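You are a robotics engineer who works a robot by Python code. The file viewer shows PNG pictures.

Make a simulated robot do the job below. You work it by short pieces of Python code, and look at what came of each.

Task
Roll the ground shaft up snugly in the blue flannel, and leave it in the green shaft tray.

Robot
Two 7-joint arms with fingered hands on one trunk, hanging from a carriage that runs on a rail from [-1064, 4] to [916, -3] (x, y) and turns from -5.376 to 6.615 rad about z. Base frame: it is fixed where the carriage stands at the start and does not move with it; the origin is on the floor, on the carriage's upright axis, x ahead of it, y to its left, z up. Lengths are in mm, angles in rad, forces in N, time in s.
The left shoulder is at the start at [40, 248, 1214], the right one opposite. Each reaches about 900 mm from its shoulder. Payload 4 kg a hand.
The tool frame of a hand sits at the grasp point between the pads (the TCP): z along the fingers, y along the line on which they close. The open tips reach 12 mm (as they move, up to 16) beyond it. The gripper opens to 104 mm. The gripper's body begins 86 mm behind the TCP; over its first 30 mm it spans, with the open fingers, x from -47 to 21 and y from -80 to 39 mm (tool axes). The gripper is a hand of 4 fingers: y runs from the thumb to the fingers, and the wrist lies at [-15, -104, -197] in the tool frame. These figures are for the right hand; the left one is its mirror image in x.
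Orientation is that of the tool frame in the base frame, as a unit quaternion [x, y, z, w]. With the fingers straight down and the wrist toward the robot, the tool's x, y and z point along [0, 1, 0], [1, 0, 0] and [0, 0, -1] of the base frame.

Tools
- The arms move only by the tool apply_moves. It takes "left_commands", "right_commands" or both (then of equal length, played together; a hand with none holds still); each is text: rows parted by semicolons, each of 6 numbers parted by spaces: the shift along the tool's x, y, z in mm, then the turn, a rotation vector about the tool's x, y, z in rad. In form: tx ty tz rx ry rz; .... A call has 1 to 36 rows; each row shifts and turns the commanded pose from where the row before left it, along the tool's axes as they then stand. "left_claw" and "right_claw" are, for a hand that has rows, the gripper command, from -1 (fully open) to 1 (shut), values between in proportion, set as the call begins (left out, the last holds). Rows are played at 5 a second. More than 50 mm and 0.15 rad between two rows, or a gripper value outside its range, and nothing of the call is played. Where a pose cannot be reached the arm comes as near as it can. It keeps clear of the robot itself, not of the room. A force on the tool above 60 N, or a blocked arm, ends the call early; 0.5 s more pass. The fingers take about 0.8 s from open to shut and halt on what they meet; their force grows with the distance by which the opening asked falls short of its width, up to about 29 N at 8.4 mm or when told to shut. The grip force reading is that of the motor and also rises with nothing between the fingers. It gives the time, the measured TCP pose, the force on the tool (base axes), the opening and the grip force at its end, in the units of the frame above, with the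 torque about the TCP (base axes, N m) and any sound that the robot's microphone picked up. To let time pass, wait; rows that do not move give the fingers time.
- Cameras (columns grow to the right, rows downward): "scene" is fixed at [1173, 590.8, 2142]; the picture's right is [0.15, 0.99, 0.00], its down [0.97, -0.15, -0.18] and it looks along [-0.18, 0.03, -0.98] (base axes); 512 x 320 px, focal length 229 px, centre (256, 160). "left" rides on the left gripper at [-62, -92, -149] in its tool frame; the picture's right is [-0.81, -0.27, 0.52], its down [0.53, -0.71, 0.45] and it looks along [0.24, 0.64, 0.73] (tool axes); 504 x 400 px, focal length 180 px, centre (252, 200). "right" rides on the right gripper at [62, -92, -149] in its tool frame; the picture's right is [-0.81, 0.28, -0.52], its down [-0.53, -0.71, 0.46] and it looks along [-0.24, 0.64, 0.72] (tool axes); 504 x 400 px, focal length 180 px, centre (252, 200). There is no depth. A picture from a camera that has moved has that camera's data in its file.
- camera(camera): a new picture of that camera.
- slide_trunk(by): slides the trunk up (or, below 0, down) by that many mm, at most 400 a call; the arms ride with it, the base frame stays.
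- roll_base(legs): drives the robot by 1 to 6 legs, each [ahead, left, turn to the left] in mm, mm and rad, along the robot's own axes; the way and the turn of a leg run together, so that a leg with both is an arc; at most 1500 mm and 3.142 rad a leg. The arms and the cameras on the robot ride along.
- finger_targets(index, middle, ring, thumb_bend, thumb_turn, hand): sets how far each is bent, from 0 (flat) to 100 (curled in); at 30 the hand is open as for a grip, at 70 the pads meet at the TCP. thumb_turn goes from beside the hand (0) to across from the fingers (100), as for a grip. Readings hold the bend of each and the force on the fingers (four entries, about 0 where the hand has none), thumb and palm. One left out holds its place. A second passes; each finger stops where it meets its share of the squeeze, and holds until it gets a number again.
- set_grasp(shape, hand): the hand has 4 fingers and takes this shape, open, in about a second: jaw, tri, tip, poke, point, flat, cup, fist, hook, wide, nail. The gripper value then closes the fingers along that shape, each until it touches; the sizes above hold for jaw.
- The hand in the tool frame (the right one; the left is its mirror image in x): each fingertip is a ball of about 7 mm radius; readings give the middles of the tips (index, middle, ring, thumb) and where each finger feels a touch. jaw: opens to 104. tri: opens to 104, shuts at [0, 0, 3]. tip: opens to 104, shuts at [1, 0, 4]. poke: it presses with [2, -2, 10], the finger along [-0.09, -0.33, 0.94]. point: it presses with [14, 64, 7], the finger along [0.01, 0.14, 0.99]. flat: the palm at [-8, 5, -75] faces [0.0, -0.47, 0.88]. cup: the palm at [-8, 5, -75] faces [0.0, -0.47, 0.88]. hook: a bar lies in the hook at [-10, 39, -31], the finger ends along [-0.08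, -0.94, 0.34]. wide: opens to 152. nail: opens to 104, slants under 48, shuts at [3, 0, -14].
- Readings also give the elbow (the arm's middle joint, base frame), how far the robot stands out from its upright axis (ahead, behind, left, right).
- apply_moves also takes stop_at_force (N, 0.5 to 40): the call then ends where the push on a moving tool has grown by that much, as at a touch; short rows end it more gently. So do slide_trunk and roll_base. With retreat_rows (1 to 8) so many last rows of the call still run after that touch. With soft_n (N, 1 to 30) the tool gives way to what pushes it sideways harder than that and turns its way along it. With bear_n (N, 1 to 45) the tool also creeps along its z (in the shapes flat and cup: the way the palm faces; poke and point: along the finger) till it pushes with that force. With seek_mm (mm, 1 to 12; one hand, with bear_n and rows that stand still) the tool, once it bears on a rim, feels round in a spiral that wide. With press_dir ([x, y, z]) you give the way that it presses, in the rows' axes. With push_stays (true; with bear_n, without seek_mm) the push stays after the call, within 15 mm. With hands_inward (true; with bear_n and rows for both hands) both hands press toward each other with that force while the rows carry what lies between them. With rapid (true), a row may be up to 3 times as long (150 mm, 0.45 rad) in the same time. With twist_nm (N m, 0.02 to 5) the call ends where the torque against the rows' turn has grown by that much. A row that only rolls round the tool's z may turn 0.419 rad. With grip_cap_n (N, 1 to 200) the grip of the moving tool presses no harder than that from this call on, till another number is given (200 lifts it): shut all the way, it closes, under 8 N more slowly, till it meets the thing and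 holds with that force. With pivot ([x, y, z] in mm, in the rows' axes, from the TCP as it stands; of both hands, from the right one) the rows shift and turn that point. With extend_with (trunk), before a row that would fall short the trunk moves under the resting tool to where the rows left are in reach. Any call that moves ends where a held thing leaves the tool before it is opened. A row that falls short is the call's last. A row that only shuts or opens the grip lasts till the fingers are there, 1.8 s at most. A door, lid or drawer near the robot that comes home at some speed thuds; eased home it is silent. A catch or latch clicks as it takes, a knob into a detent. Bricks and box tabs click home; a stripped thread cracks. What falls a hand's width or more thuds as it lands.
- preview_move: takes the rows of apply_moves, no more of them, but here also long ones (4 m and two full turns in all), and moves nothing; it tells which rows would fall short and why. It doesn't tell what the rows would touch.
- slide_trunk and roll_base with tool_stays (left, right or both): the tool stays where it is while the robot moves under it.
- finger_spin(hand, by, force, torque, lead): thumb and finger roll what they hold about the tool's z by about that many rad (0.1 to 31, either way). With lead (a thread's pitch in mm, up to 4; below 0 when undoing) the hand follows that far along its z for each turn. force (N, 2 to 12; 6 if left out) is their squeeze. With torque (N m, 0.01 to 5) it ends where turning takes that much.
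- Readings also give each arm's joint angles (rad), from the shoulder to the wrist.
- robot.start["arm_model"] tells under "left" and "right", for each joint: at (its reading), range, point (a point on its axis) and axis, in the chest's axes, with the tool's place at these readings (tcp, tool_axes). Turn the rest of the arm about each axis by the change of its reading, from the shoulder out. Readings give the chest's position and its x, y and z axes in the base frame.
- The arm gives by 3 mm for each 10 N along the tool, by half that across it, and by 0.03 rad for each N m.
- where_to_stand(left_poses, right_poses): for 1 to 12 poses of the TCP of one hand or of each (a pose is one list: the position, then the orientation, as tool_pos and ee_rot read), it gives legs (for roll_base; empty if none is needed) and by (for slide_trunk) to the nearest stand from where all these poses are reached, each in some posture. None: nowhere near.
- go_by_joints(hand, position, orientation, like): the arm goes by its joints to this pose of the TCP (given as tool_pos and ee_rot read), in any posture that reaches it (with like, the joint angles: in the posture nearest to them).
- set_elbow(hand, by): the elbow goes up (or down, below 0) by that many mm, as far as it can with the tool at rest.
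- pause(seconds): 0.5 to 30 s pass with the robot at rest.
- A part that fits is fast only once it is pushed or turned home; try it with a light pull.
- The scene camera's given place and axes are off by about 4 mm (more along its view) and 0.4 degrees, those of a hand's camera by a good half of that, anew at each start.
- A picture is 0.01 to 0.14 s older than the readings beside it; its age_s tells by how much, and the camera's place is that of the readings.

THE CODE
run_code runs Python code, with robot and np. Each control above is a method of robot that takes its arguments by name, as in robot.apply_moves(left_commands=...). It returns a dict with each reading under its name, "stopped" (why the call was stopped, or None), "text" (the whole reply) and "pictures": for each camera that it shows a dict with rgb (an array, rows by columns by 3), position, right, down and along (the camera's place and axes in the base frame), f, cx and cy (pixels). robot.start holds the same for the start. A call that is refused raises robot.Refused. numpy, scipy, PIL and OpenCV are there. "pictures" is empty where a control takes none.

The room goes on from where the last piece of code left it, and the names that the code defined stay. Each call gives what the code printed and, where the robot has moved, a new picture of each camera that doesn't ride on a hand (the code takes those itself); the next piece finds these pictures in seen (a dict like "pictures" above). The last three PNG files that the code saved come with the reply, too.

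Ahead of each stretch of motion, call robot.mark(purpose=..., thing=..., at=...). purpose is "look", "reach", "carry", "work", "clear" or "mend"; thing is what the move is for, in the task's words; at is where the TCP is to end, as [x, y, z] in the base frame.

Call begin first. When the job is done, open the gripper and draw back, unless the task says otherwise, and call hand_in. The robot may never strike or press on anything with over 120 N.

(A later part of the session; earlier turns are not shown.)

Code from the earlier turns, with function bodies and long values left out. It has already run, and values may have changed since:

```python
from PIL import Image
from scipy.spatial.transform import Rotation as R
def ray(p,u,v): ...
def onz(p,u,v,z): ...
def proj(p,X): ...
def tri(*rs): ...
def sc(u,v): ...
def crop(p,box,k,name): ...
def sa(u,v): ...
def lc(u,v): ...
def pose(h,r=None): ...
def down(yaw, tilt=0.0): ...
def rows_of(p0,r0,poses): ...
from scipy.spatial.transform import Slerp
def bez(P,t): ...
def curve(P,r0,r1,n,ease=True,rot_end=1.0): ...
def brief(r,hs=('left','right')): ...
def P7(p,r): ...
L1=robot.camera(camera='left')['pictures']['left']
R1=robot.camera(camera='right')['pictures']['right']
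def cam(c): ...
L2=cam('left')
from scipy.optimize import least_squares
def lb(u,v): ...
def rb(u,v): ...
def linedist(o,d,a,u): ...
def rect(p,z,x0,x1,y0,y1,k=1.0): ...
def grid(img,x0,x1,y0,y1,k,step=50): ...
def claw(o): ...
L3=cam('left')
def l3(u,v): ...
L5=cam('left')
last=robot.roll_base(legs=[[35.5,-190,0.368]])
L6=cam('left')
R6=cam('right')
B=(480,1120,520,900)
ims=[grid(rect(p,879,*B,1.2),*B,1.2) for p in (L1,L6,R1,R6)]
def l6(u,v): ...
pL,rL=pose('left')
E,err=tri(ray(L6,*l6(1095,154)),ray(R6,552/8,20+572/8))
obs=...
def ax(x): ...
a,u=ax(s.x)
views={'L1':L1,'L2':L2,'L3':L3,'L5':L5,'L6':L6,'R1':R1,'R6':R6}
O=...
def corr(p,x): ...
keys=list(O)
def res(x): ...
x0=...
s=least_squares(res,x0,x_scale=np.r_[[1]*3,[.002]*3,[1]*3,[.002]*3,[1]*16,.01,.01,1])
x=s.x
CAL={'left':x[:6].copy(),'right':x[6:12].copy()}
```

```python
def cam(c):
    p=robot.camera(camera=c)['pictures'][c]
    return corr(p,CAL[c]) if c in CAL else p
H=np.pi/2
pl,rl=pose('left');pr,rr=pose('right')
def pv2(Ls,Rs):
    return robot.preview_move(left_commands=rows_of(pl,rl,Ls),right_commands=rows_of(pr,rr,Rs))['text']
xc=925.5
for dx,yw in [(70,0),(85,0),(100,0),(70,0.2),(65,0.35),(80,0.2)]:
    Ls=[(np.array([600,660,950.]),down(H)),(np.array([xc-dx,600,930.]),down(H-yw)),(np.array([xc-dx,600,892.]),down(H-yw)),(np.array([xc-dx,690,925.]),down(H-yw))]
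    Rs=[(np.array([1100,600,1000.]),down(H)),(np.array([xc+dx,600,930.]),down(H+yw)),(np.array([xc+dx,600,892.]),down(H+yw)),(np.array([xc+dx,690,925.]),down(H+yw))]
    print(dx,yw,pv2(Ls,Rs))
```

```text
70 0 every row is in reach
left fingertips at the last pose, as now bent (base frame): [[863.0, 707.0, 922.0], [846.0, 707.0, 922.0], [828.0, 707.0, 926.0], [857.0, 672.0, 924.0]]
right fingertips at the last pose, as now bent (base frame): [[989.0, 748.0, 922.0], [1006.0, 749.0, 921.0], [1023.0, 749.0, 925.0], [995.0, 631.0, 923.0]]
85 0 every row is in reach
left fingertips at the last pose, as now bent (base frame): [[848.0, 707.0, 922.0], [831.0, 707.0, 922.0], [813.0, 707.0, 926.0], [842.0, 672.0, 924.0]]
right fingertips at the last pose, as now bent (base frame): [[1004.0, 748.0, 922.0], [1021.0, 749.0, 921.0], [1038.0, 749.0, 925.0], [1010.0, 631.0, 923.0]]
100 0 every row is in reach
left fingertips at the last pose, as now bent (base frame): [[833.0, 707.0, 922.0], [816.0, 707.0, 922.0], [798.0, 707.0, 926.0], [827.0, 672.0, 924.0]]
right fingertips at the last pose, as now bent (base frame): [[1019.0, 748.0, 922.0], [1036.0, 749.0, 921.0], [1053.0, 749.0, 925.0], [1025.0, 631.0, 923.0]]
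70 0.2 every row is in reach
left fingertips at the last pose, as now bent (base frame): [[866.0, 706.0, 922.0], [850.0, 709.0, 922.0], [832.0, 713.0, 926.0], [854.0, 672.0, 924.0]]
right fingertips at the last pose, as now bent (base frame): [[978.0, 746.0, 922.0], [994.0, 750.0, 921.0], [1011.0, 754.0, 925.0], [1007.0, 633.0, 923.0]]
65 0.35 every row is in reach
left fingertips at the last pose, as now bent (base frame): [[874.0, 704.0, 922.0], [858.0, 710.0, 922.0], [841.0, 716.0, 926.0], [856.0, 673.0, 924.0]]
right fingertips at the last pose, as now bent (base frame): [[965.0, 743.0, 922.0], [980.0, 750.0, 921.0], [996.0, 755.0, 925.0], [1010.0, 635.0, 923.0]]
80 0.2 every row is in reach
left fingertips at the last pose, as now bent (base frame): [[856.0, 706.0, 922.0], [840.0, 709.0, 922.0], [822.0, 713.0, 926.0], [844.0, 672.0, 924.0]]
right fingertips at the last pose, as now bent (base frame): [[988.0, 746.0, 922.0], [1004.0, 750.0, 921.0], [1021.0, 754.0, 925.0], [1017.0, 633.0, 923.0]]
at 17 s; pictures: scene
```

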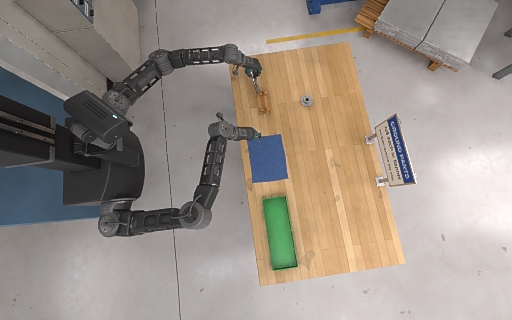

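```python
for dx,yw in [(0,0),(30,0),(50,0),(62,0)]:
    Ls=[(np.array([600,660,950.]),down(H)),(np.array([xc-dx,600,930.]),down(H-yw)),(np.array([xc-dx,600,892.]),down(H-yw))]
    Rs=[(np.array([1100,600,1000.]),down(H)),(np.array([xc+dx,600,930.]),down(H+yw)),(np.array([xc+dx,600,892.]),down(H+yw))]
    print(dx,yw,pv2(Ls,Rs)[:500])
TF=np.arctan2(0.47,0.88)
def flatpose(h,palm,yaw,tilt=TF):
    r=down(yaw,tilt);return np.array(palm,float)-r.apply([-8 if h=='right' else 8,5,-75]),r
print(flatpose('right',[1000,600,910],H)[1].apply([0,-0.47,0.88]))
for yw in (0,0.3):
    Ls=[(np.array([600,660,950.]),down(H))]+[flatpose('left',[xc-80,y,912],H-yw) for y in (560,650,700,740,780,820)]
    Rs=[(np.array([1100,600,1000.]),down(H))]+[flatpose('right',[xc+80,y,912],H+yw) for y in (560,650,700,740,780,820)]
    print(yw,pv2(Ls,Rs))
crop(seen['scene'],(195,40,285,170),9,'a.png')
```

```text
0 0 left hand would fall short: row 2 (row 2: the arm would meet the other arm; short by 70.0 mm and 0.0 rad; another posture of the arm reaches the last pose; with extend_with the robot looks for a place from which the rows are in reach)
right hand would fall short: row 2 (row 2: the arm would meet the other arm; short by 36.0 mm and 0.0 rad; another posture of the arm reaches the last pose; with extend_with the robot looks for a place from which the rows are in reach)
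left fingertips at the last p
30 0 left hand would fall short: row 2, 3 (row 2: the arm would meet the other arm; short by 32.0 mm and 0.0 rad; another posture of the arm reaches the last pose; with extend_with the robot looks for a place from which the rows are in reach)
right hand would fall short: row 2, 3 (row 2: the arm would meet the other arm; short by 11.0 mm and 0.0 rad; another posture of the arm reaches the last pose; with extend_with the robot looks for a place from which the rows are in reach)
left fingertips at the 
50 0 left hand would fall short: row 3 (row 3: the arm would meet the other arm; short by 11.0 mm and 0.0 rad; the last pose is in reach with the trunk moved by 100.0 mm; with extend_with the robot looks for a place from which the rows are in reach)
right hand would fall short: row 3 (row 3: the arm would meet the other arm; short by 11.0 mm and 0.0 rad; another posture of the arm reaches the last pose; with extend_with the robot looks for a place from which the rows are in reach)
left fingertips at 
62 0 every row is in reach
left fingertips at the last pose, as now bent (base frame): [[871.0, 617.0, 889.0], [854.0, 617.0, 889.0], [836.0, 617.0, 893.0], [865.0, 582.0, 891.0]]
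right fingertips at the last pose, as now bent (base frame): [[981.0, 659.0, 889.0], [998.0, 660.0, 888.0], [1015.0, 660.0, 892.0], [987.0, 542.0, 890.0]]
[-0. -0. -1.]
0 left hand would fall short: row 7 (row 7: the arm is stretched; short by 20.0 mm and 0.0 rad; the last pose is in reach with the trunk moved by -200.0 mm; with extend_with the robot looks for a place from which the rows are in reach)
right hand would fall short: row 2, 3, 7 (row 2: joint 3, 5 at its end (1 is at the shoulder); short by 21.0 mm and 0.07 rad; the last pose is in reach with the trunk moved by -50.0 mm; with extend_with the robot looks for a place from which the rows are in reach)
left fingertips at the last pose, as now bent (base frame): [[861.0, 868.0, 849.0], [844.0, 868.0, 849.0], [826.0, 866.0, 852.0], [855.0, 836.0, 834.0]]
right fingertips at the last pose, as now bent (base frame): [[991.0, 904.0, 869.0], [1008.0, 905.0, 868.0], [1025.0, 904.0, 872.0], [997.0, 800.0, 814.0]]
0.3 left hand would fall short: row 7 (row 7: the arm is stretched; short by 17.0 mm and 0.0 rad; the last pose is in reach with the trunk moved by -100.0 mm; with extend_with the robot looks for a place from which the rows are in reach)
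right hand would fall short: row 2, 3, 4, 5, 6, 7 (row 2: joint 5 at its end (1 is at the shoulder); short by 65.0 mm and 0.192 rad; the last pose is in reach with the trunk moved by -50.0 mm; with extend_with the robot looks for a place from which the rows are in reach)
left fingertips at the last pose, as now bent (base frame): [[875.0, 862.0, 849.0], [858.0, 867.0, 849.0], [841.0, 870.0, 852.0], [860.0, 833.0, 834.0]]
right fingertips at the last pose, as now bent (base frame): [[967.0, 896.0, 868.0], [983.0, 902.0, 868.0], [1000.0, 906.0, 872.0], [1003.0, 799.0, 814.0]]
at 17 s; pictures: scene, a.png
```

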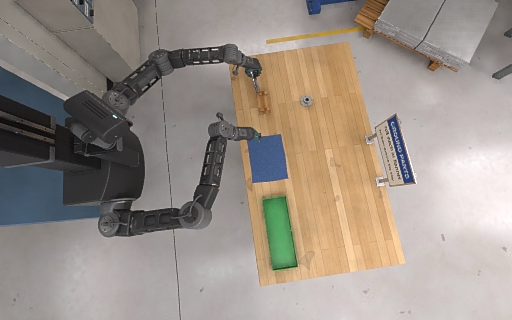

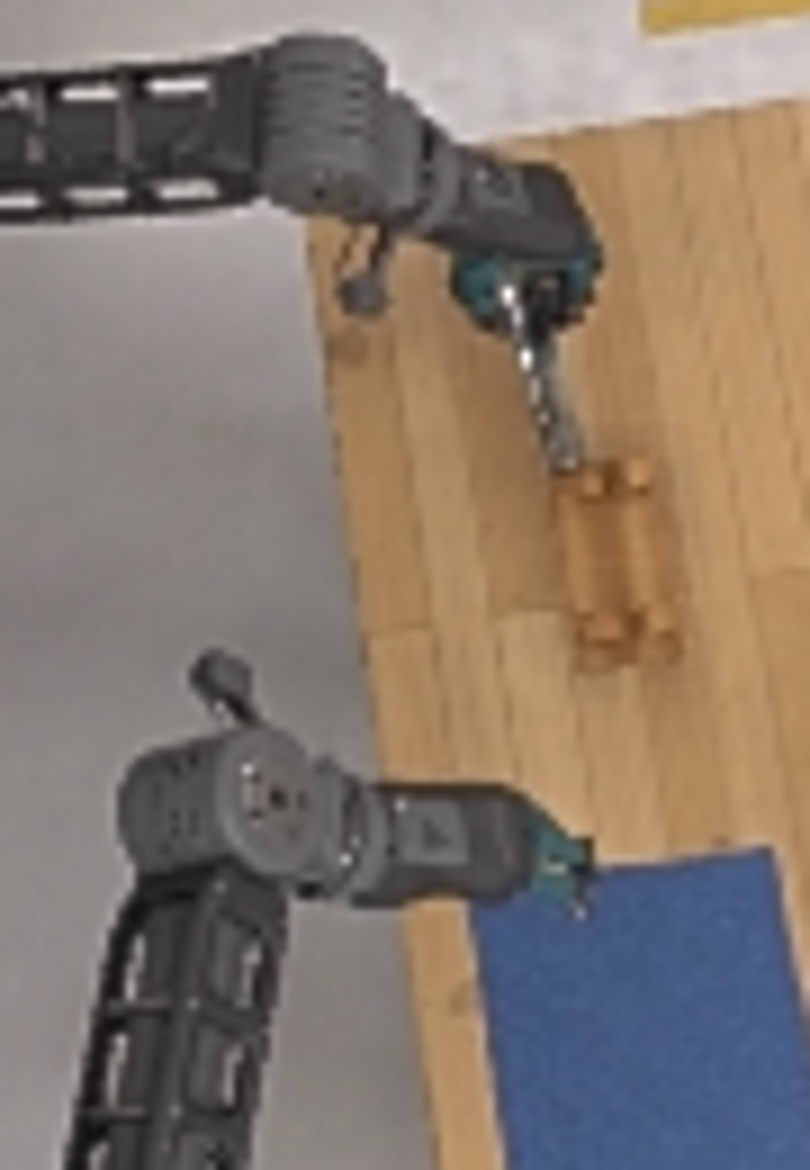

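```python
AM=robot.start['arm_model']
def fk(h,q,r=None,dz=0):
    r=r or last;m=AM[h];T=np.eye(4);pts=[]
    for a,pt,q0,qi in zip(m['axis'],m['point'],m['at'],q):
        pts.append(T[:3,:3]@np.array(pt)+T[:3,3])
        Rm=R.from_rotvec(np.array(a)/np.linalg.norm(a)*(qi-q0)).as_matrix();A=np.eye(4);A[:3,:3]=Rm;A[:3,3]=np.array(pt)-Rm@np.array(pt);T=T@A
    C=np.array(r['chest axes']).T;c=np.array(r['chest position'])+[0,0,dz]
    p=C@(T[:3,:3]@np.array(m['tcp'])+T[:3,3])+c;Rt=C@T[:3,:3]@np.array(m['tool_axes']).T
    return p,R.from_matrix(Rt),[C@a+c for a in pts]
for h in ('left','right'):
    p,r,pts=fk(h,last[h+'_joint angles']);print(p,last[h+'_tool_pos'],np.round(r.as_quat(),3).tolist())
p,r,pts=fk('right',last['left_joint angles']);print('mirror',p,np.round(r.as_quat(),3).tolist())
def ik(h,p,r,q0,dz=0,w=1.0):
    lo,hi=np.array(AM[h]['range']).T
    def f(q):
        a,b,_=fk(h,q,dz=dz);return np.r_[a-p,300*(r.inv()*b).as_rotvec(),w*(q-q0)]
    s=least_squares(f,np.clip(q0,lo+.03,hi-.03),bounds=(lo+.02,hi-.02));return s.x,np.linalg.norm(f(s.x)[:6])
for dz in (0,-80):
  for h,sg in (('left',-1),('right',1)):
    q=np.array(last[h+'_joint angles'])
    seq=[(np.array([xc+sg*80,600,950.]),down(H)),(np.array([xc+sg*80,600,892.]),down(H)),(np.array([xc+sg*80,680,925.]),down(H))]+[flatpose(h,[xc+sg*80,y,912],H) for y in (560,650,720,780)]
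    for p,r in seq:
        q,e=ik(h,p,r,q,dz);print(dz,h,p,np.round(q,2).tolist(),round(e,1),fk(h,q,dz=dz)[2][3])
```

```text
[455.6 670.5 951.9] [455.3, 672.0, 951.6] [-0.034, 0.999, 0.0, 0.002]
[ 834.   579.9 1033.3] [834.6, 582.4, 1034.2] [0.008, 1.0, -0.001, 0.0]
mirror [1379.9  655.3  951.8] [0.05, 0.999, 0.0, -0.002]
0 left [845.5 600.  950. ] [0.96, 0.43, -0.99, 1.7, 0.49, -1.53, 0.96] 0.0 [ 552.5  300.3 1051.9]
0 left [845.5 600.  892. ] [0.88, 0.43, -1.04, 1.65, 0.42, -1.42, 0.98] 0.0 [ 551.8  286.8 1032.3]
0 left [845.5 680.  925. ] [1.04, 0.3, -1.0, 1.32, 0.49, -1.33, 0.83] 0.0 [ 592.3  321.3 1066.4]
0 left [853.5 590.9 843.5] [0.66, 0.5, -1.19, 1.77, -0.3, -1.17, 1.35] 0.0 [531.9 232.  984.8]
0 left [853.5 680.9 843.5] [0.79, 0.38, -1.16, 1.44, -0.22, -0.98, 1.31] 0.0 [ 569.8  269.8 1002.6]
0 left [853.5 750.9 843.5] [0.9, 0.24, -1.15, 1.1, -0.17, -0.81, 1.28] 0.0 [ 613.8  299.7 1024.5]
0 left [853.5 810.9 843.5] [1.04, 0.04, -1.14, 0.63, -0.15, -0.57, 1.27] 0.0 [ 678.9  324.7 1059.3]
0 right [1005.5  600.   950. ] [1.66, 0.58, -1.85, 1.72, -2.18, 1.1, -1.8] 0.0 [1312.3  315.8 1230.9]
0 right [1005.5  600.   892. ] [1.57, 0.55, -1.9, 1.67, -2.29, 1.04, -1.74] 0.0 [1304.6  320.2 1203.3]
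0 right [1005.5  680.   925. ] [1.57, 0.42, -1.83, 1.34, -2.11, 0.97, -1.99] 0.0 [1266.1  337.1 1207.6]
0 right [997.5 590.9 843.5] [1.8, 0.17, -2.55, 1.78, -2.84, 1.14, -0.71] 15.8 [1198.   350.2 1262. ]
0 right [997.5 680.9 843.5] [1.73, 0.13, -2.55, 1.45, -2.84, 0.89, -0.77] 7.0 [1186.6  354.  1239.5]
0 right [997.5 750.9 843.5] [1.63, 0.07, -2.55, 1.11, -2.82, 0.68, -0.82] 0.0 [1165.7  356.3 1207.2]
0 right [997.5 810.9 843.5] [1.47, -0.05, -2.55, 0.65, -2.64, 0.44, -1.02] 0.0 [1128.2  349.9 1155.1]
-80 left [845.5 600.  950. ] [1.11, 0.42, -0.97, 1.72, 0.61, -1.65, 0.95] 0.0 [ 554.4  322.2 1012.2]
-80 left [845.5 600.  892. ] [1.02, 0.44, -1.01, 1.71, 0.54, -1.55, 0.98] 0.0 [548.8 308.5 988.4]
-80 left [845.5 680.  925. ] [1.16, 0.31, -0.99, 1.36, 0.59, -1.46, 0.82] 0.0 [ 589.4  337.4 1024.1]
-80 left [853.5 590.9 843.5] [0.8, 0.54, -1.18, 1.91, -0.14, -1.31, 1.28] 0.0 [519.6 258.  937.6]
-80 left [853.5 680.9 843.5] [0.9, 0.43, -1.16, 1.59, -0.06, -1.12, 1.23] 0.0 [553.2 288.8 954.2]
-80 left [853.5 750.9 843.5] [1.0, 0.31, -1.15, 1.27, -0.01, -0.95, 1.18] 0.0 [591.8 313.7 972.9]
-80 left [853.5 810.9 843.5] [1.1, 0.15, -1.14, 0.89, 0.04, -0.75, 1.13] 0.0 [641.9 334.4 998.5]
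-80 right [1005.5  600.   950. ] [1.76, 0.6, -1.76, 1.74, -2.04, 1.2, -1.89] 0.0 [1318.1  309.2 1181.4]
-80 right [1005.5  600.   892. ] [1.67, 0.59, -1.81, 1.73, -2.15, 1.14, -1.83] 0.0 [1315.3  313.8 1156.4]
-80 right [1005.5  680.   925. ] [1.67, 0.45, -1.75, 1.38, -2.01, 1.08, -2.07] 0.0 [1274.   333.1 1160. ]
-80 right [997.5 590.9 843.5] [1.93, 0.32, -2.46, 1.94, -2.84, 1.14, -0.83] 0.0 [1245.3  331.2 1222.6]
-80 right [997.5 680.9 843.5] [1.87, 0.26, -2.45, 1.6, -2.79, 0.9, -0.91] 0.0 [1223.6  341.4 1205. ]
-80 right [997.5 750.9 843.5] [1.79, 0.17, -2.44, 1.28, -2.71, 0.71, -1.0] 0.0 [1195.3  350.8 1180. ]
-80 right [997.5 810.9 843.5] [1.67, 0.05, -2.46, 0.91, -2.55, 0.52, -1.16] 0.0 [1158.4  356.4 1143.1]
at 17 s; pictures: none, as the robot has not moved
```

```python
pt=np.array([1070,585,990.]);rt=down(H)
qm,e=ik('right',pt,rt,np.array([1.1,0.55,-1.15,1.7,0.7,-1.5,1.0]));print(np.round(qm,2).tolist(),e,fk('right',qm)[2][3])
q0=np.array(last['right_joint angles'])
for u in np.linspace(0,1,11):
    p,r,pts=fk('right',q0+(qm-q0)*u);print(p,r.apply([0,0,1]).round(2).tolist(),pts[5])
```

```text
[1.1, 0.72, -1.07, 1.85, 0.74, -1.45, 0.95] 0.0013898629277956152 [1354.2  266.4 1108.9]
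[ 834.   579.9 1033.3] [0.0, -0.0, -1.0] [ 847.2  475.6 1230.7]
[ 761.   530.  1036.3] [-0.5, -0.26, -0.83] [ 865.7  478.8 1227.2]
[ 708.3  500.  1088.7] [-0.86, -0.34, -0.37] [ 885.8  482.1 1223.6]
[ 691.8  506.7 1164.6] [-0.97, -0.17, 0.16] [ 907.5  485.2 1219.7]
[ 715.9  548.8 1230.8] [-0.82, 0.21, 0.53] [ 930.6  487.9 1215.6]
[ 772.9  609.7 1261.4] [-0.5, 0.64, 0.58] [ 954.9  489.8 1211.1]
[ 847.4  666.2 1246.5] [-0.15, 0.94, 0.31] [ 980.1  490.7 1206.3]
[ 922.8  697.9 1193. ] [0.1, 0.98, -0.15] [1006.1  490.5 1201.3]
[ 987.1  693.7 1119. ] [0.19, 0.78, -0.6] [1032.4  488.8 1196.4]
[1035.5  653.3 1045.6] [0.13, 0.41, -0.9] [1058.8  485.5 1191.6]
[1070.  585.  990.] [0.0, -0.0, -1.0] [1084.9  480.6 1187.2]
at 17 s; pictures: none, as the robot has not moved
```

```python
robot.mark(purpose='reach',thing='blue flannel',at=[1005,595,892])
try:
    last=robot.go_by_joints(hand='right',position=pt.tolist(),orientation=rt.as_quat().tolist(),like=qm.tolist())
    brief(last)
except robot.Refused as e: print('refused',e)
R7=cam('right');crop(R7,(0,0,504,400),2,'b.png')
```

```text
t 23.0 stopped None
left pos [455.7, 671.9, 951.5] q [-0.034, 0.999, 0.001, 0.002] F [-0.7, -0.1, -9.1] T [0.01, 0.07, -0.03] open 18.8 grip 29.1
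   bend [62.0, 64.0, 65.0, 61.0, 100.0] ff [17.4, 7.4, 2.3, 0.0, 25.1, 0.1] tips [[-1.9, 16.9, 2.5], [10.9, 16.6, 3.1], [26.8, 15.0, -0.7], [0.4, -18.1, 1.9]]
   joints [0.908, 0.96, -0.733, 1.321, 0.981, -1.098, 0.288] elbow [408.7, 217.8, 1106.5]
right pos [1070.0, 586.3, 990.5] q [0.002, 1.0, 0.0, 0.0] F [0.2, -0.1, -0.2] T [0.01, -0.01, 0.01] open 103.9 grip 0.3
   bend [30.0, 30.0, 30.0, 30.0, 97.0] ff [0.0, 0.0, 0.0, 0.0, 0.0, 0.0] tips [[5.8, 57.9, 3.1], [-10.0, 58.6, 4.1], [-27.5, 60.0, 0.3], [0.1, -58.8, 1.9]]
   joints [1.068, 0.71, -1.037, 1.854, 0.724, -1.466, 0.939] elbow [1355.6, 268.3, 1100.1]
at 23 s; pictures: scene, b.png
```

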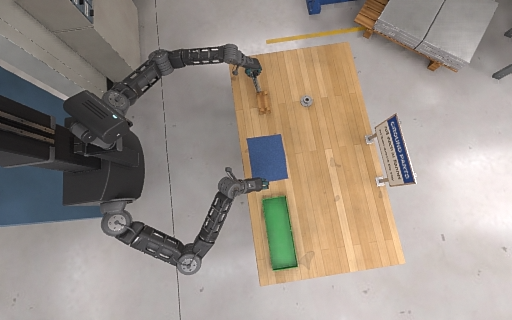

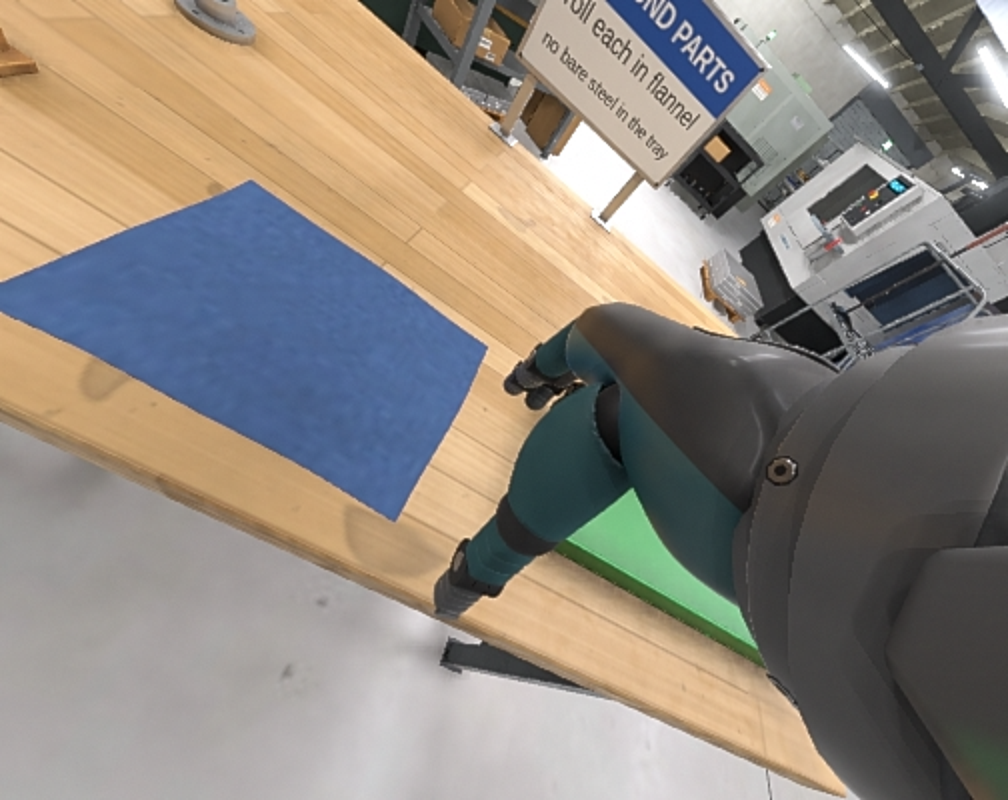

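```python
L7=cam('left');crop(L7,(165,145,365,295),6,'b.png')
B=(760,1200,520,820)
Image.fromarray(grid(rect(R7,880,*B,3),*B,3)).save('a.png')
r=robot.camera(camera='left');print(r.keys())
print(last['left_touch'])
```

```text
dict_keys(['stopped', 'text', 'taken', 'pictures'])
[[-3.1, 13.9, 2.6], [9.4, 12.7, 1.2], [26.7, 10.8, -2.9], [0.1, -13.8, -0.3]]
at 23 s; pictures: b.png, a.png
```

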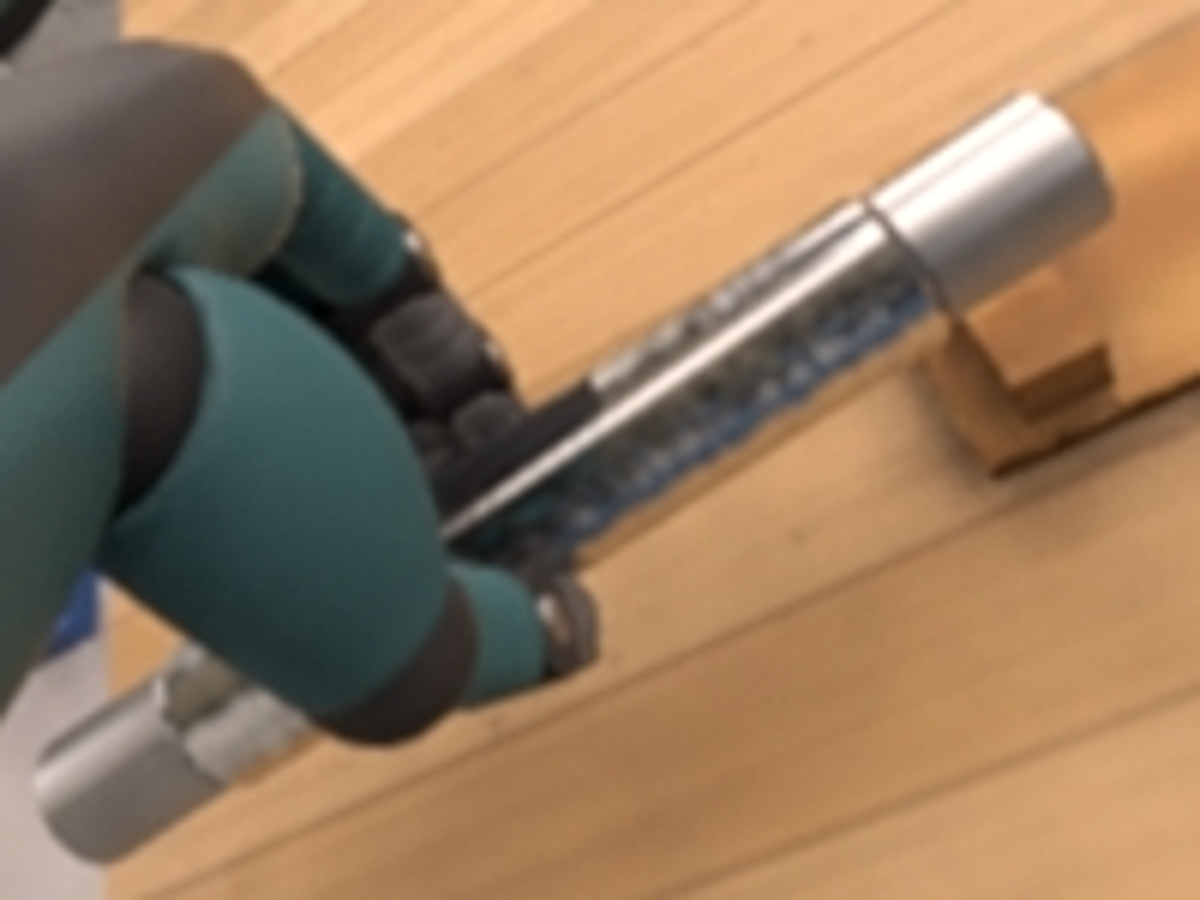

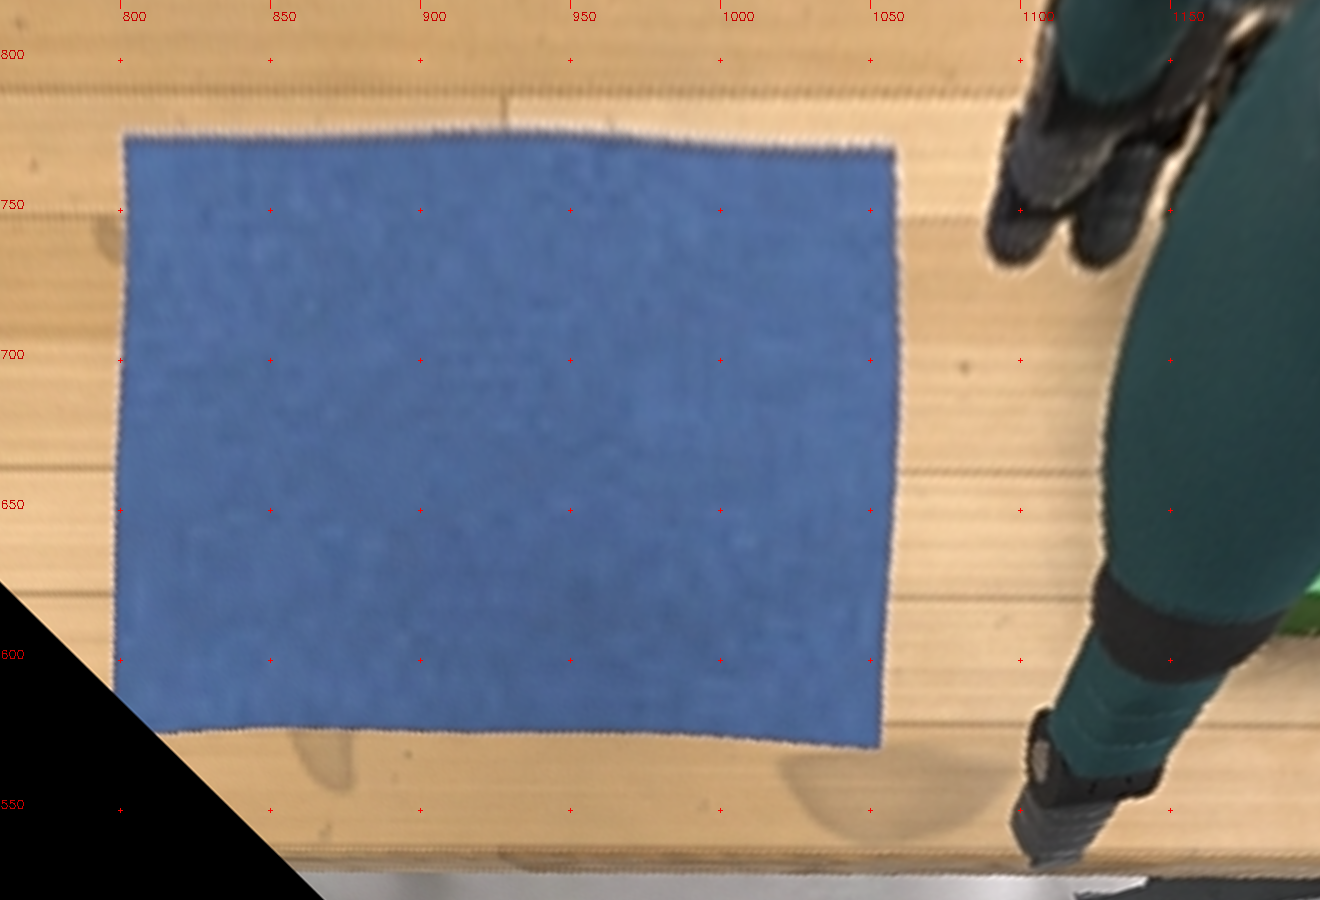

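```python
pL,rL=pose('left')
def inhand(p,uvs):
    out=[]
    for uv in uvs:
        o,d=ray(p,*uv);o=rL.inv().apply(o-pL);d=rL.inv().apply(d);out.append(o+d*(0-o[2])/d[2])
    return np.array(out)
e=inhand(L7,[l6(1070,150),l6(70,822)]);print(e,e.mean(0),np.linalg.norm(e[0]-e[1]))
e6=inhand(corr(L6,CAL['left']),[l6(1095,154),l6(86,804)]);print(e6)
yaw_in=(e[0,1]-e[1,1])/np.linalg.norm(e[0]-e[1]);print(round(yaw_in,3))
rg=down(H-0.016-yaw_in)
tg=np.array([927.5,648,916])-rg.apply([e.mean(0)[0],-0.7,0]);print(tg)
ps=curve([pL,[700,655,962],[tg[0]-20,tg[1],965],tg],rL,rg,14)
print(np.array([p for p,_ in ps]))
robot.mark(purpose='carry',thing='ground shaft',at=[float(tg[0]),float(tg[1]),894])
last=robot.apply_moves(left_commands=rows_of(pL,rL,ps))
brief(last,['left']);print(last['left_touch'])
L8=cam('left');R8=cam('right');crop(L8,(100,60,504,400),3,'a.png');crop(R8,(0,40,300,300),4,'b.png')
```

```text
[[-104.6    4.5    0. ]
 [ 108.6   -5.9    0. ]] [ 2.  -0.7  0. ] 213.51053994920485
[[-106.3    1.7    0. ]
 [ 104.9   -4.     0. ]]
0.049
[929.5 648.6 916. ]
[[475.1 670.6 952.3]
 [501.5 668.8 953.4]
 [533.7 666.8 954.6]
 [570.5 664.5 955.8]
 [610.9 662.2 956.9]
 [653.6 659.9 957.6]
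 [697.5 657.6 957.9]
 [741.4 655.5 957.3]
 [784.1 653.6 955.7]
 [824.4 651.9 952.7]
 [861.  650.5 947.9]
 [892.4 649.5 940.7]
 [916.6 648.8 930.1]
 [929.5 648.6 916. ]]
t 26.3 stopped None
left pos [931.2, 648.2, 919.2] q [0.032, 0.999, -0.001, 0.001] F [-1.2, 1.3, -6.4] T [-0.02, 0.04, 0.01] open 11.2 grip 29.1
   bend [71.0, 71.0, 70.0, 67.0, 100.0] ff [11.9, 0.0, 0.0, 0.0, 7.5, 0.0] tips [[-3.9, 7.0, 0.0], [11.3, 4.9, 1.1], [26.9, 8.1, -0.7], [2.7, -1.4, -2.2]]
   joints [1.037, 0.168, -1.066, 1.323, 0.449, -1.372, 0.902] elbow [635.3, 327.3, 1059.3]
[[-5.9, 16.8, -18.9], None, None, [-0.8, -8.3, -21.8]]
at 26 s; pictures: scene, a.png, b.png
```

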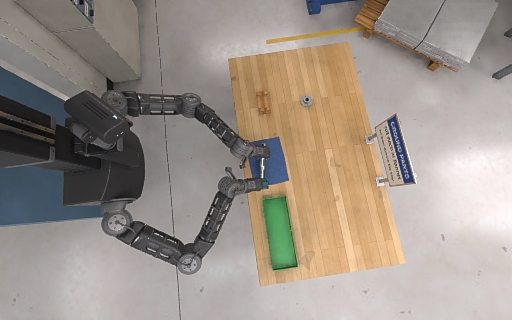

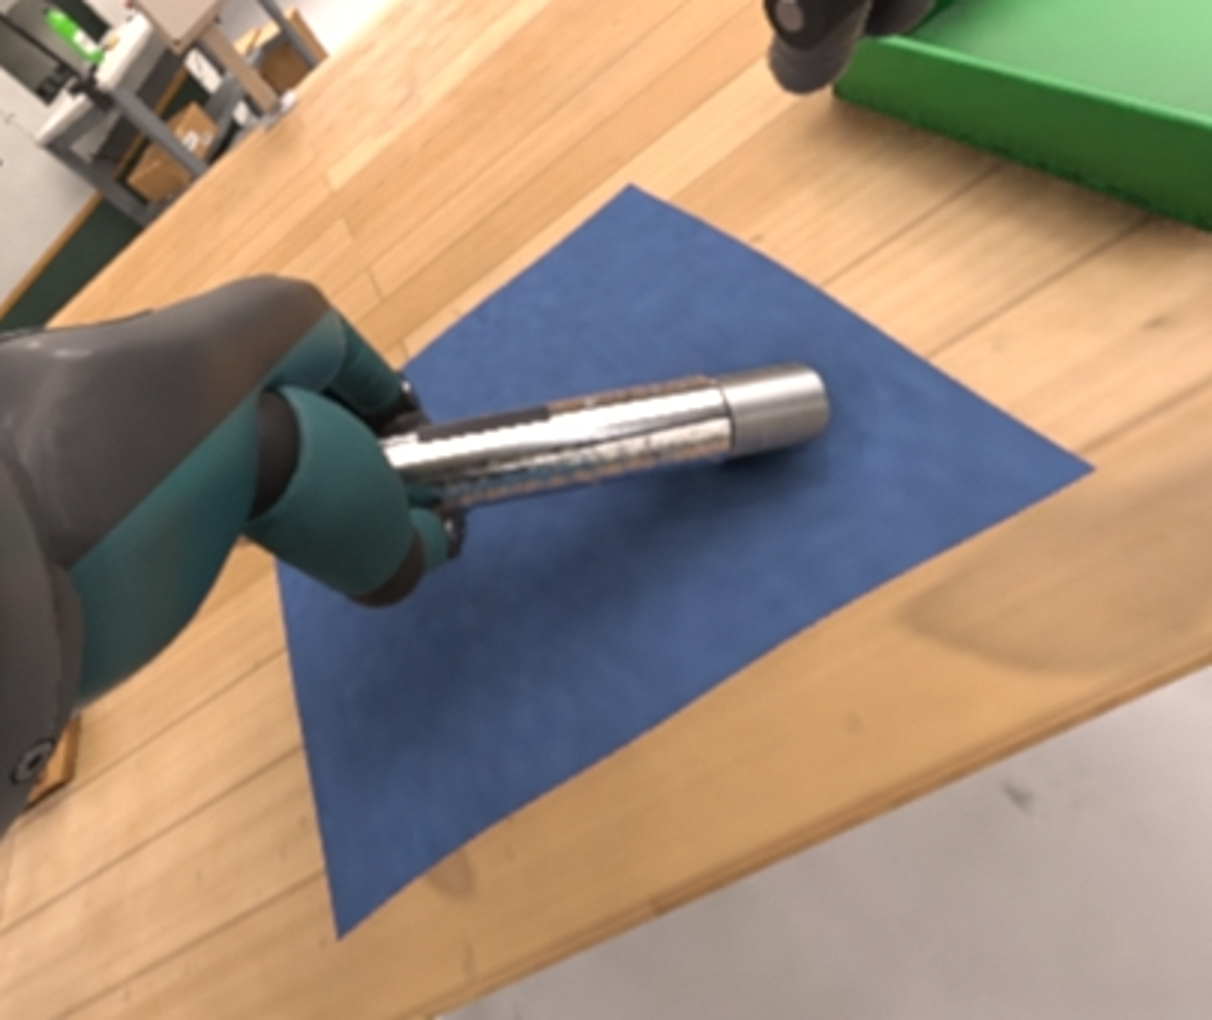

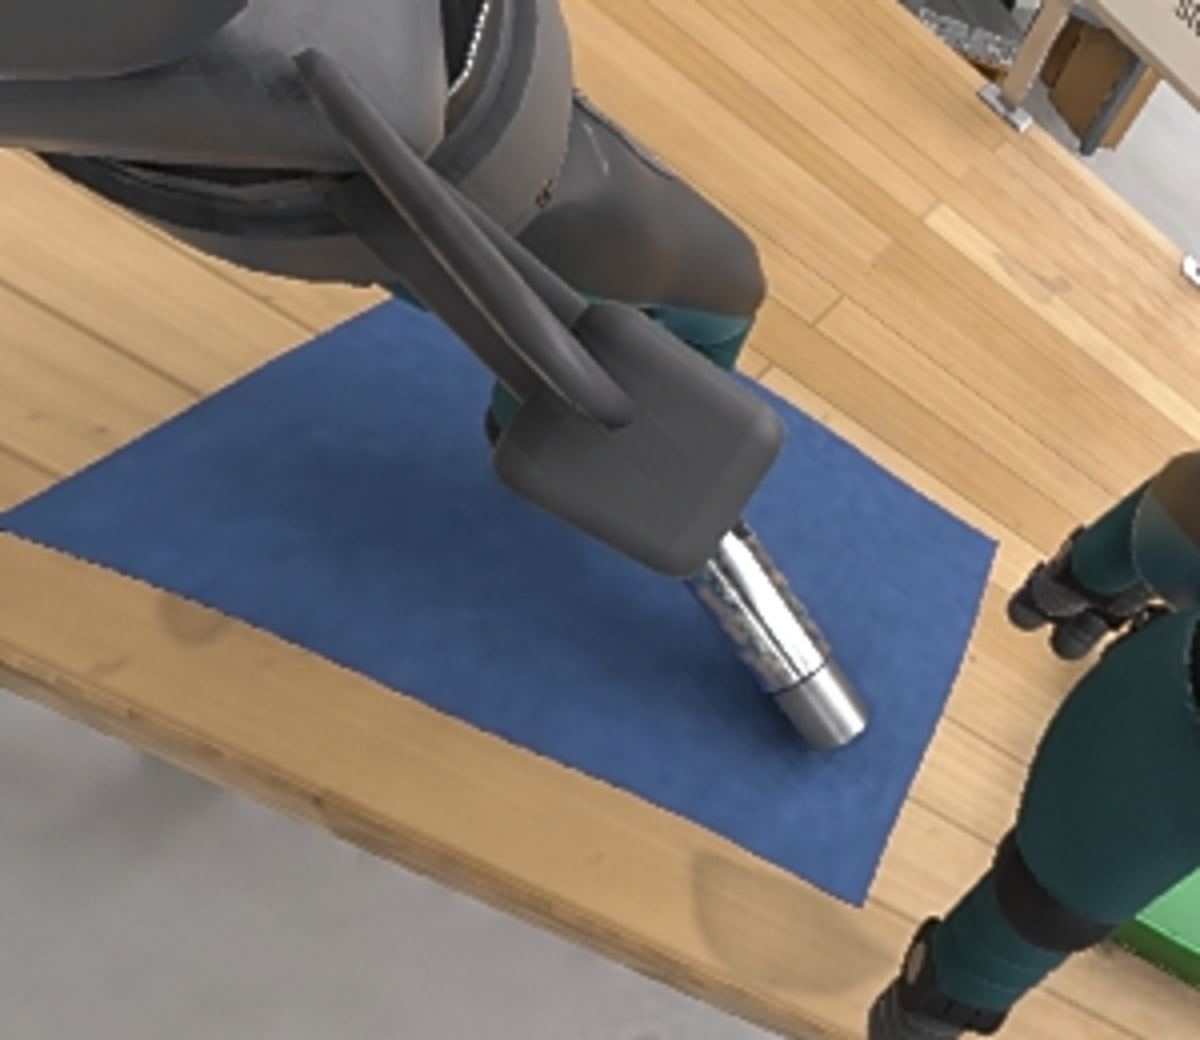

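```python
def l8(u,v): return 100+u/3,60+v/3
def r8(u,v): return u/4,40+v/4
print(tri(ray(L8,*l8(815,403)),ray(R8,*r8(843,735))))
print(tri(ray(L8,*l8(722,417)),ray(R8,*r8(800,675))))
obs=[(L8,l8(712,374)),(L8,l8(550,403)),(L8,l8(430,426)),(L8,l8(730,460)),(L8,l8(590,483)),(L8,l8(470,505)),(R8,r8(693,588)),(R8,r8(766,692)),(R8,r8(748,522)),(R8,r8(832,655))]
def ax(x):
    a=np.array([931,x[0],x[1]]);u=np.array([1,x[2],x[3]]);return a,u/np.linalg.norm(u)
def res(x):
    a,u=ax(x);return [(linedist(*ray(p,*uv),a,u)-13.5) for p,uv in obs]
s=least_squares(res,[650,939,0,-0.4]);print(np.round(s.x,3).tolist(),np.array(res(s.x)))
a,u=ax(s.x)
for p,uv in ((L8,l8(812,403)),(R8,r8(843,733))):
    X,_=tri(ray(p,*uv),(a,u));print(X,X-210*u,X-105*u)
print(onz(L8,*l8(1096,468),880),onz(L8,*l8(631,183),880),onz(L8,*l8(339,940),880),onz(R8,*r8(863,907),880),onz(R8,*r8(998,543),880))
print(last['text'])
```

```text
(array([1040.5,  618.4,  901.8]), [0.7, 0.7])
(array([1016.1,  623.5,  915.2]), [0.1, 0.1])
[659.405, 918.102, -1.009, 1.236] [-9.5 -9.6  4.2  1.5 -0.3 -3.4  1.4  5.5 -7.2 -7.9]
[1006.1  577.3 1010.3] [894.5 689.9 872.5] [950.3 633.6 941.4]
[1024.5  557.3 1032.3] [913.  669.8 894.5] [968.7 613.5 963.4]
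[1079.5  573.5  880. ] [1070.5  773.4  880. ] [821.5 560.2 880. ] [1079.1  575.6  880. ] [1069.1  774.9  880. ]
clock: 26.3
left_tool_pos: [931.2, 648.2, 919.2]
left_ee_rot: [0.032, 0.999, -0.001, 0.001]
left_wrist_force: [-1.2, 1.3, -6.4]
left_wrist_torque: [-0.02, 0.04, 0.01]
left_opening: 11.2
left_grip_force: 29.1
left_shape: jaw
left_bend: [71.0, 71.0, 70.0, 67.0, 100.0]
left_finger forces: [11.9, 0.0, 0.0, 0.0, 7.5, 0.0]
left_fingertips: [[-3.9, 7.0, 0.0], [11.3, 4.9, 1.1], [26.9, 8.1, -0.7], [2.7, -1.4, -2.2]]
left_touch: [[-5.9, 16.8, -18.9], -, -, [-0.8, -8.3, -21.8]]
left_joint angles: [1.037, 0.168, -1.066, 1.323, 0.449, -1.372, 0.902]
left_elbow: [635.3, 327.3, 1059.3]
right_tool_pos: [1068.1, 585.3, 989.9]
right_ee_rot: [0.002, 1.0, 0.0, 0.0]
right_wrist_force: [0.4, 0.5, -0.4]
right_wrist_torque: [0.0, 0.01, 0.0]
right_opening: 103.9
right_grip_force: 0.1
right_shape: jaw
right_bend: [30.0, 30.0, 30.0, 30.0, 97.0]
right_finger forces: [0.0, 0.1, 0.1, 0.0, 0.0, 0.0]
right_fingertips: [[5.8, 57.9, 3.1], [-10.0, 58.6, 4.1], [-27.5, 60.0, 0.3], [0.1, -58.8, 1.9]]
right_joint angles: [1.072, 0.709, -1.037, 1.854, 0.726, -1.47, 0.939]
right_elbow: [1351.7, 266.6, 1099.5]
left joints allow a turn about the tool's z of: [1.745, -1.047]
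trunk travel left (down, up): [-336.0, 427.0]
robot x, y, heading: [907.1, -1.9, 1.554]
stands out: [701.0, 94.0, 356.0, 519.0]
chest position: [907.3, -4.6, 1214.2]
chest axes: [[0.0163, 0.9999, -0.0006], [-0.9999, 0.0163, 0.0002], [0.0002, 0.0006, 1.0]]
at 26 s; pictures: none, as the robot has not moved
```

```python
s=least_squares(res,[652,939,-0.3,-0.36],x_scale=[1,1,.01,.01]);print(np.round(s.x,3).tolist(),np.array(res(s.x)))
a,u=ax(s.x)
for p,uv in ((L8,l8(812,403)),(R8,r8(843,733))):
    X,_=tri(ray(p,*uv),(a,u));print(X,X-210*u,X-105*u)
pL,rL=pose('left');print(pL+rL.apply([[-5.9,16.8,-18.9],[-0.8,-8.3,-21.8]]))
B=(760,1200,520,820)
Image.fromarray(np.vstack([grid(rect(p,880,*B,2),*B,2) for p in (L8,R8)])).save('a.png')
crop(seen['scene'],(225,120,305,200),10,'b.png')
```

```text
[653.932, 940.647, -0.268, -0.438] [-0.1 -0.  -0.5  0.4  0.   0.4 -0.6 -0.2  0.8 -0.3]
[1043.4  623.4  891.1] [856.6 673.5 972.9] [950.  648.4 932. ]
[1041.6  624.5  892.4] [854.8 674.7 974.2] [948.2 649.6 933.3]
[[938.1 664.6 938.1]
 [931.4 639.9 941. ]]
at 26 s; pictures: a.png, b.png
```

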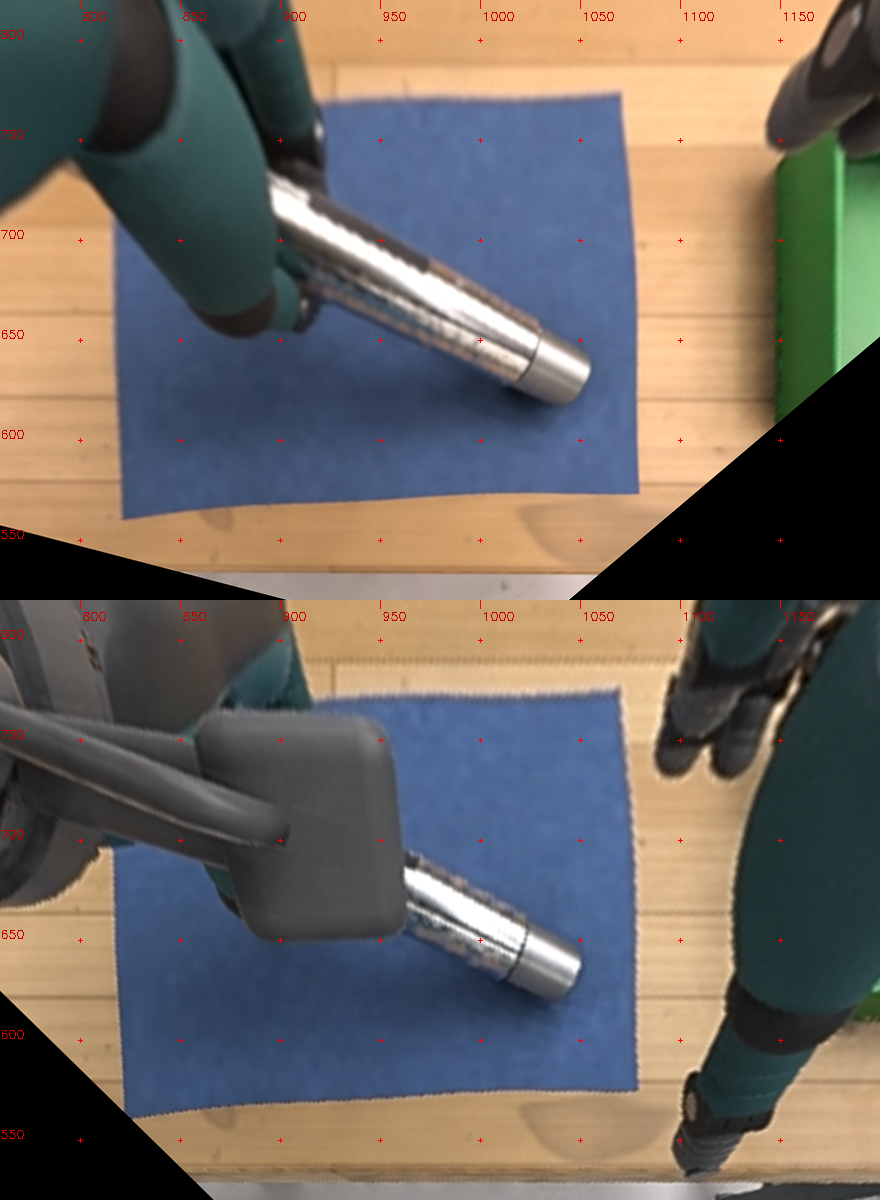

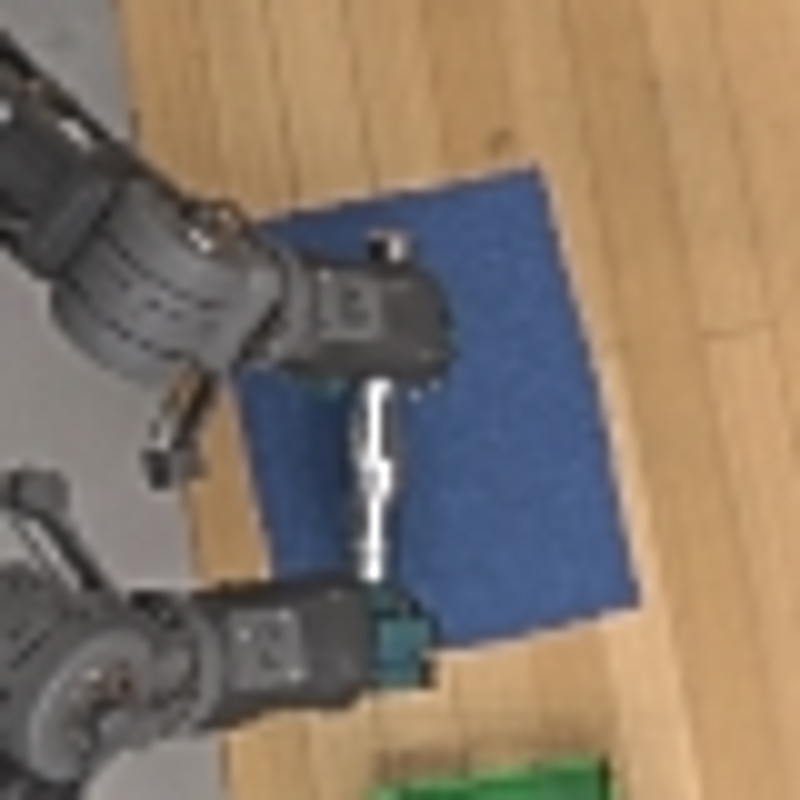

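```python
robot.mark(purpose='mend',thing='ground shaft',at=[915,615,894])
pL,rL=pose('left')
Gt=np.array([-3.35,4.25,-20.35]);G0=pL+rL.apply(Gt);C=np.array([1037.7,625.3])
a0=np.arctan2(*(C-G0[:2])[::-1]);d0=np.linalg.norm(C-G0[:2]);print(G0,round(a0,3),d0)
rg=down(H+0.048);sl=Slerp([0,1],R.concatenate([rL,rg]))
ps=[]
for u in (0.1,0.28,0.5,0.72,0.9,1.0):
    z=G0[2]+(914-G0[2])*u;aa=a0+(0.048-a0)*u
    d=np.sqrt(d0**2+(G0[2]-880)**2-(z-880)**2)
    G=np.r_[C-d*np.array([np.cos(aa),np.sin(aa)]),z];ps.append((G-sl(u).apply(Gt),sl(u)))
print(np.array([p for p,_ in ps]))
last=robot.apply_moves(left_commands=rows_of(pL,rL,ps),stop_at_force=6)
brief(last,['left']);print(last.get('left_touch'))
L9=cam('left');R9=cam('right');crop(L9,(100,60,504,400),3,'a.png');crop(R9,(0,40,300,300),4,'b.png')
```

```text
[934.8 652.3 939.5] -0.256 106.39890152435348
[[929.1 645.3 916.6]
 [925.8 639.9 912. ]
 [922.3 632.8 906.4]
 [919.7 625.3 900.8]
 [918.2 618.9 896.2]
 [917.6 615.3 893.6]]
t 28.6 stopped None
left pos [915.6, 616.5, 892.4] q [-0.023, 1.0, 0.002, -0.001] F [-0.5, 0.4, -6.5] T [-0.02, -0.03, 0.07] open 7.0 grip 29.1
   bend [71.0, 72.0, 72.0, 68.0, 100.0] ff [16.3, 0.0, 0.9, 0.0, 15.6, 0.1] tips [[-5.8, 6.6, 2.1], [10.0, 3.3, 1.4], [26.5, 3.7, -2.0], [-0.2, -3.0, -0.9]]
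   joints [0.955, 0.225, -1.096, 1.457, 0.36, -1.445, 1.061] elbow [617.7, 312.8, 1040.8]
[[-7.5, 15.4, -20.1], None, [30.1, 17.7, -26.2], [-0.1, -9.1, -22.0]]
at 29 s; pictures: scene, a.png, b.png
```

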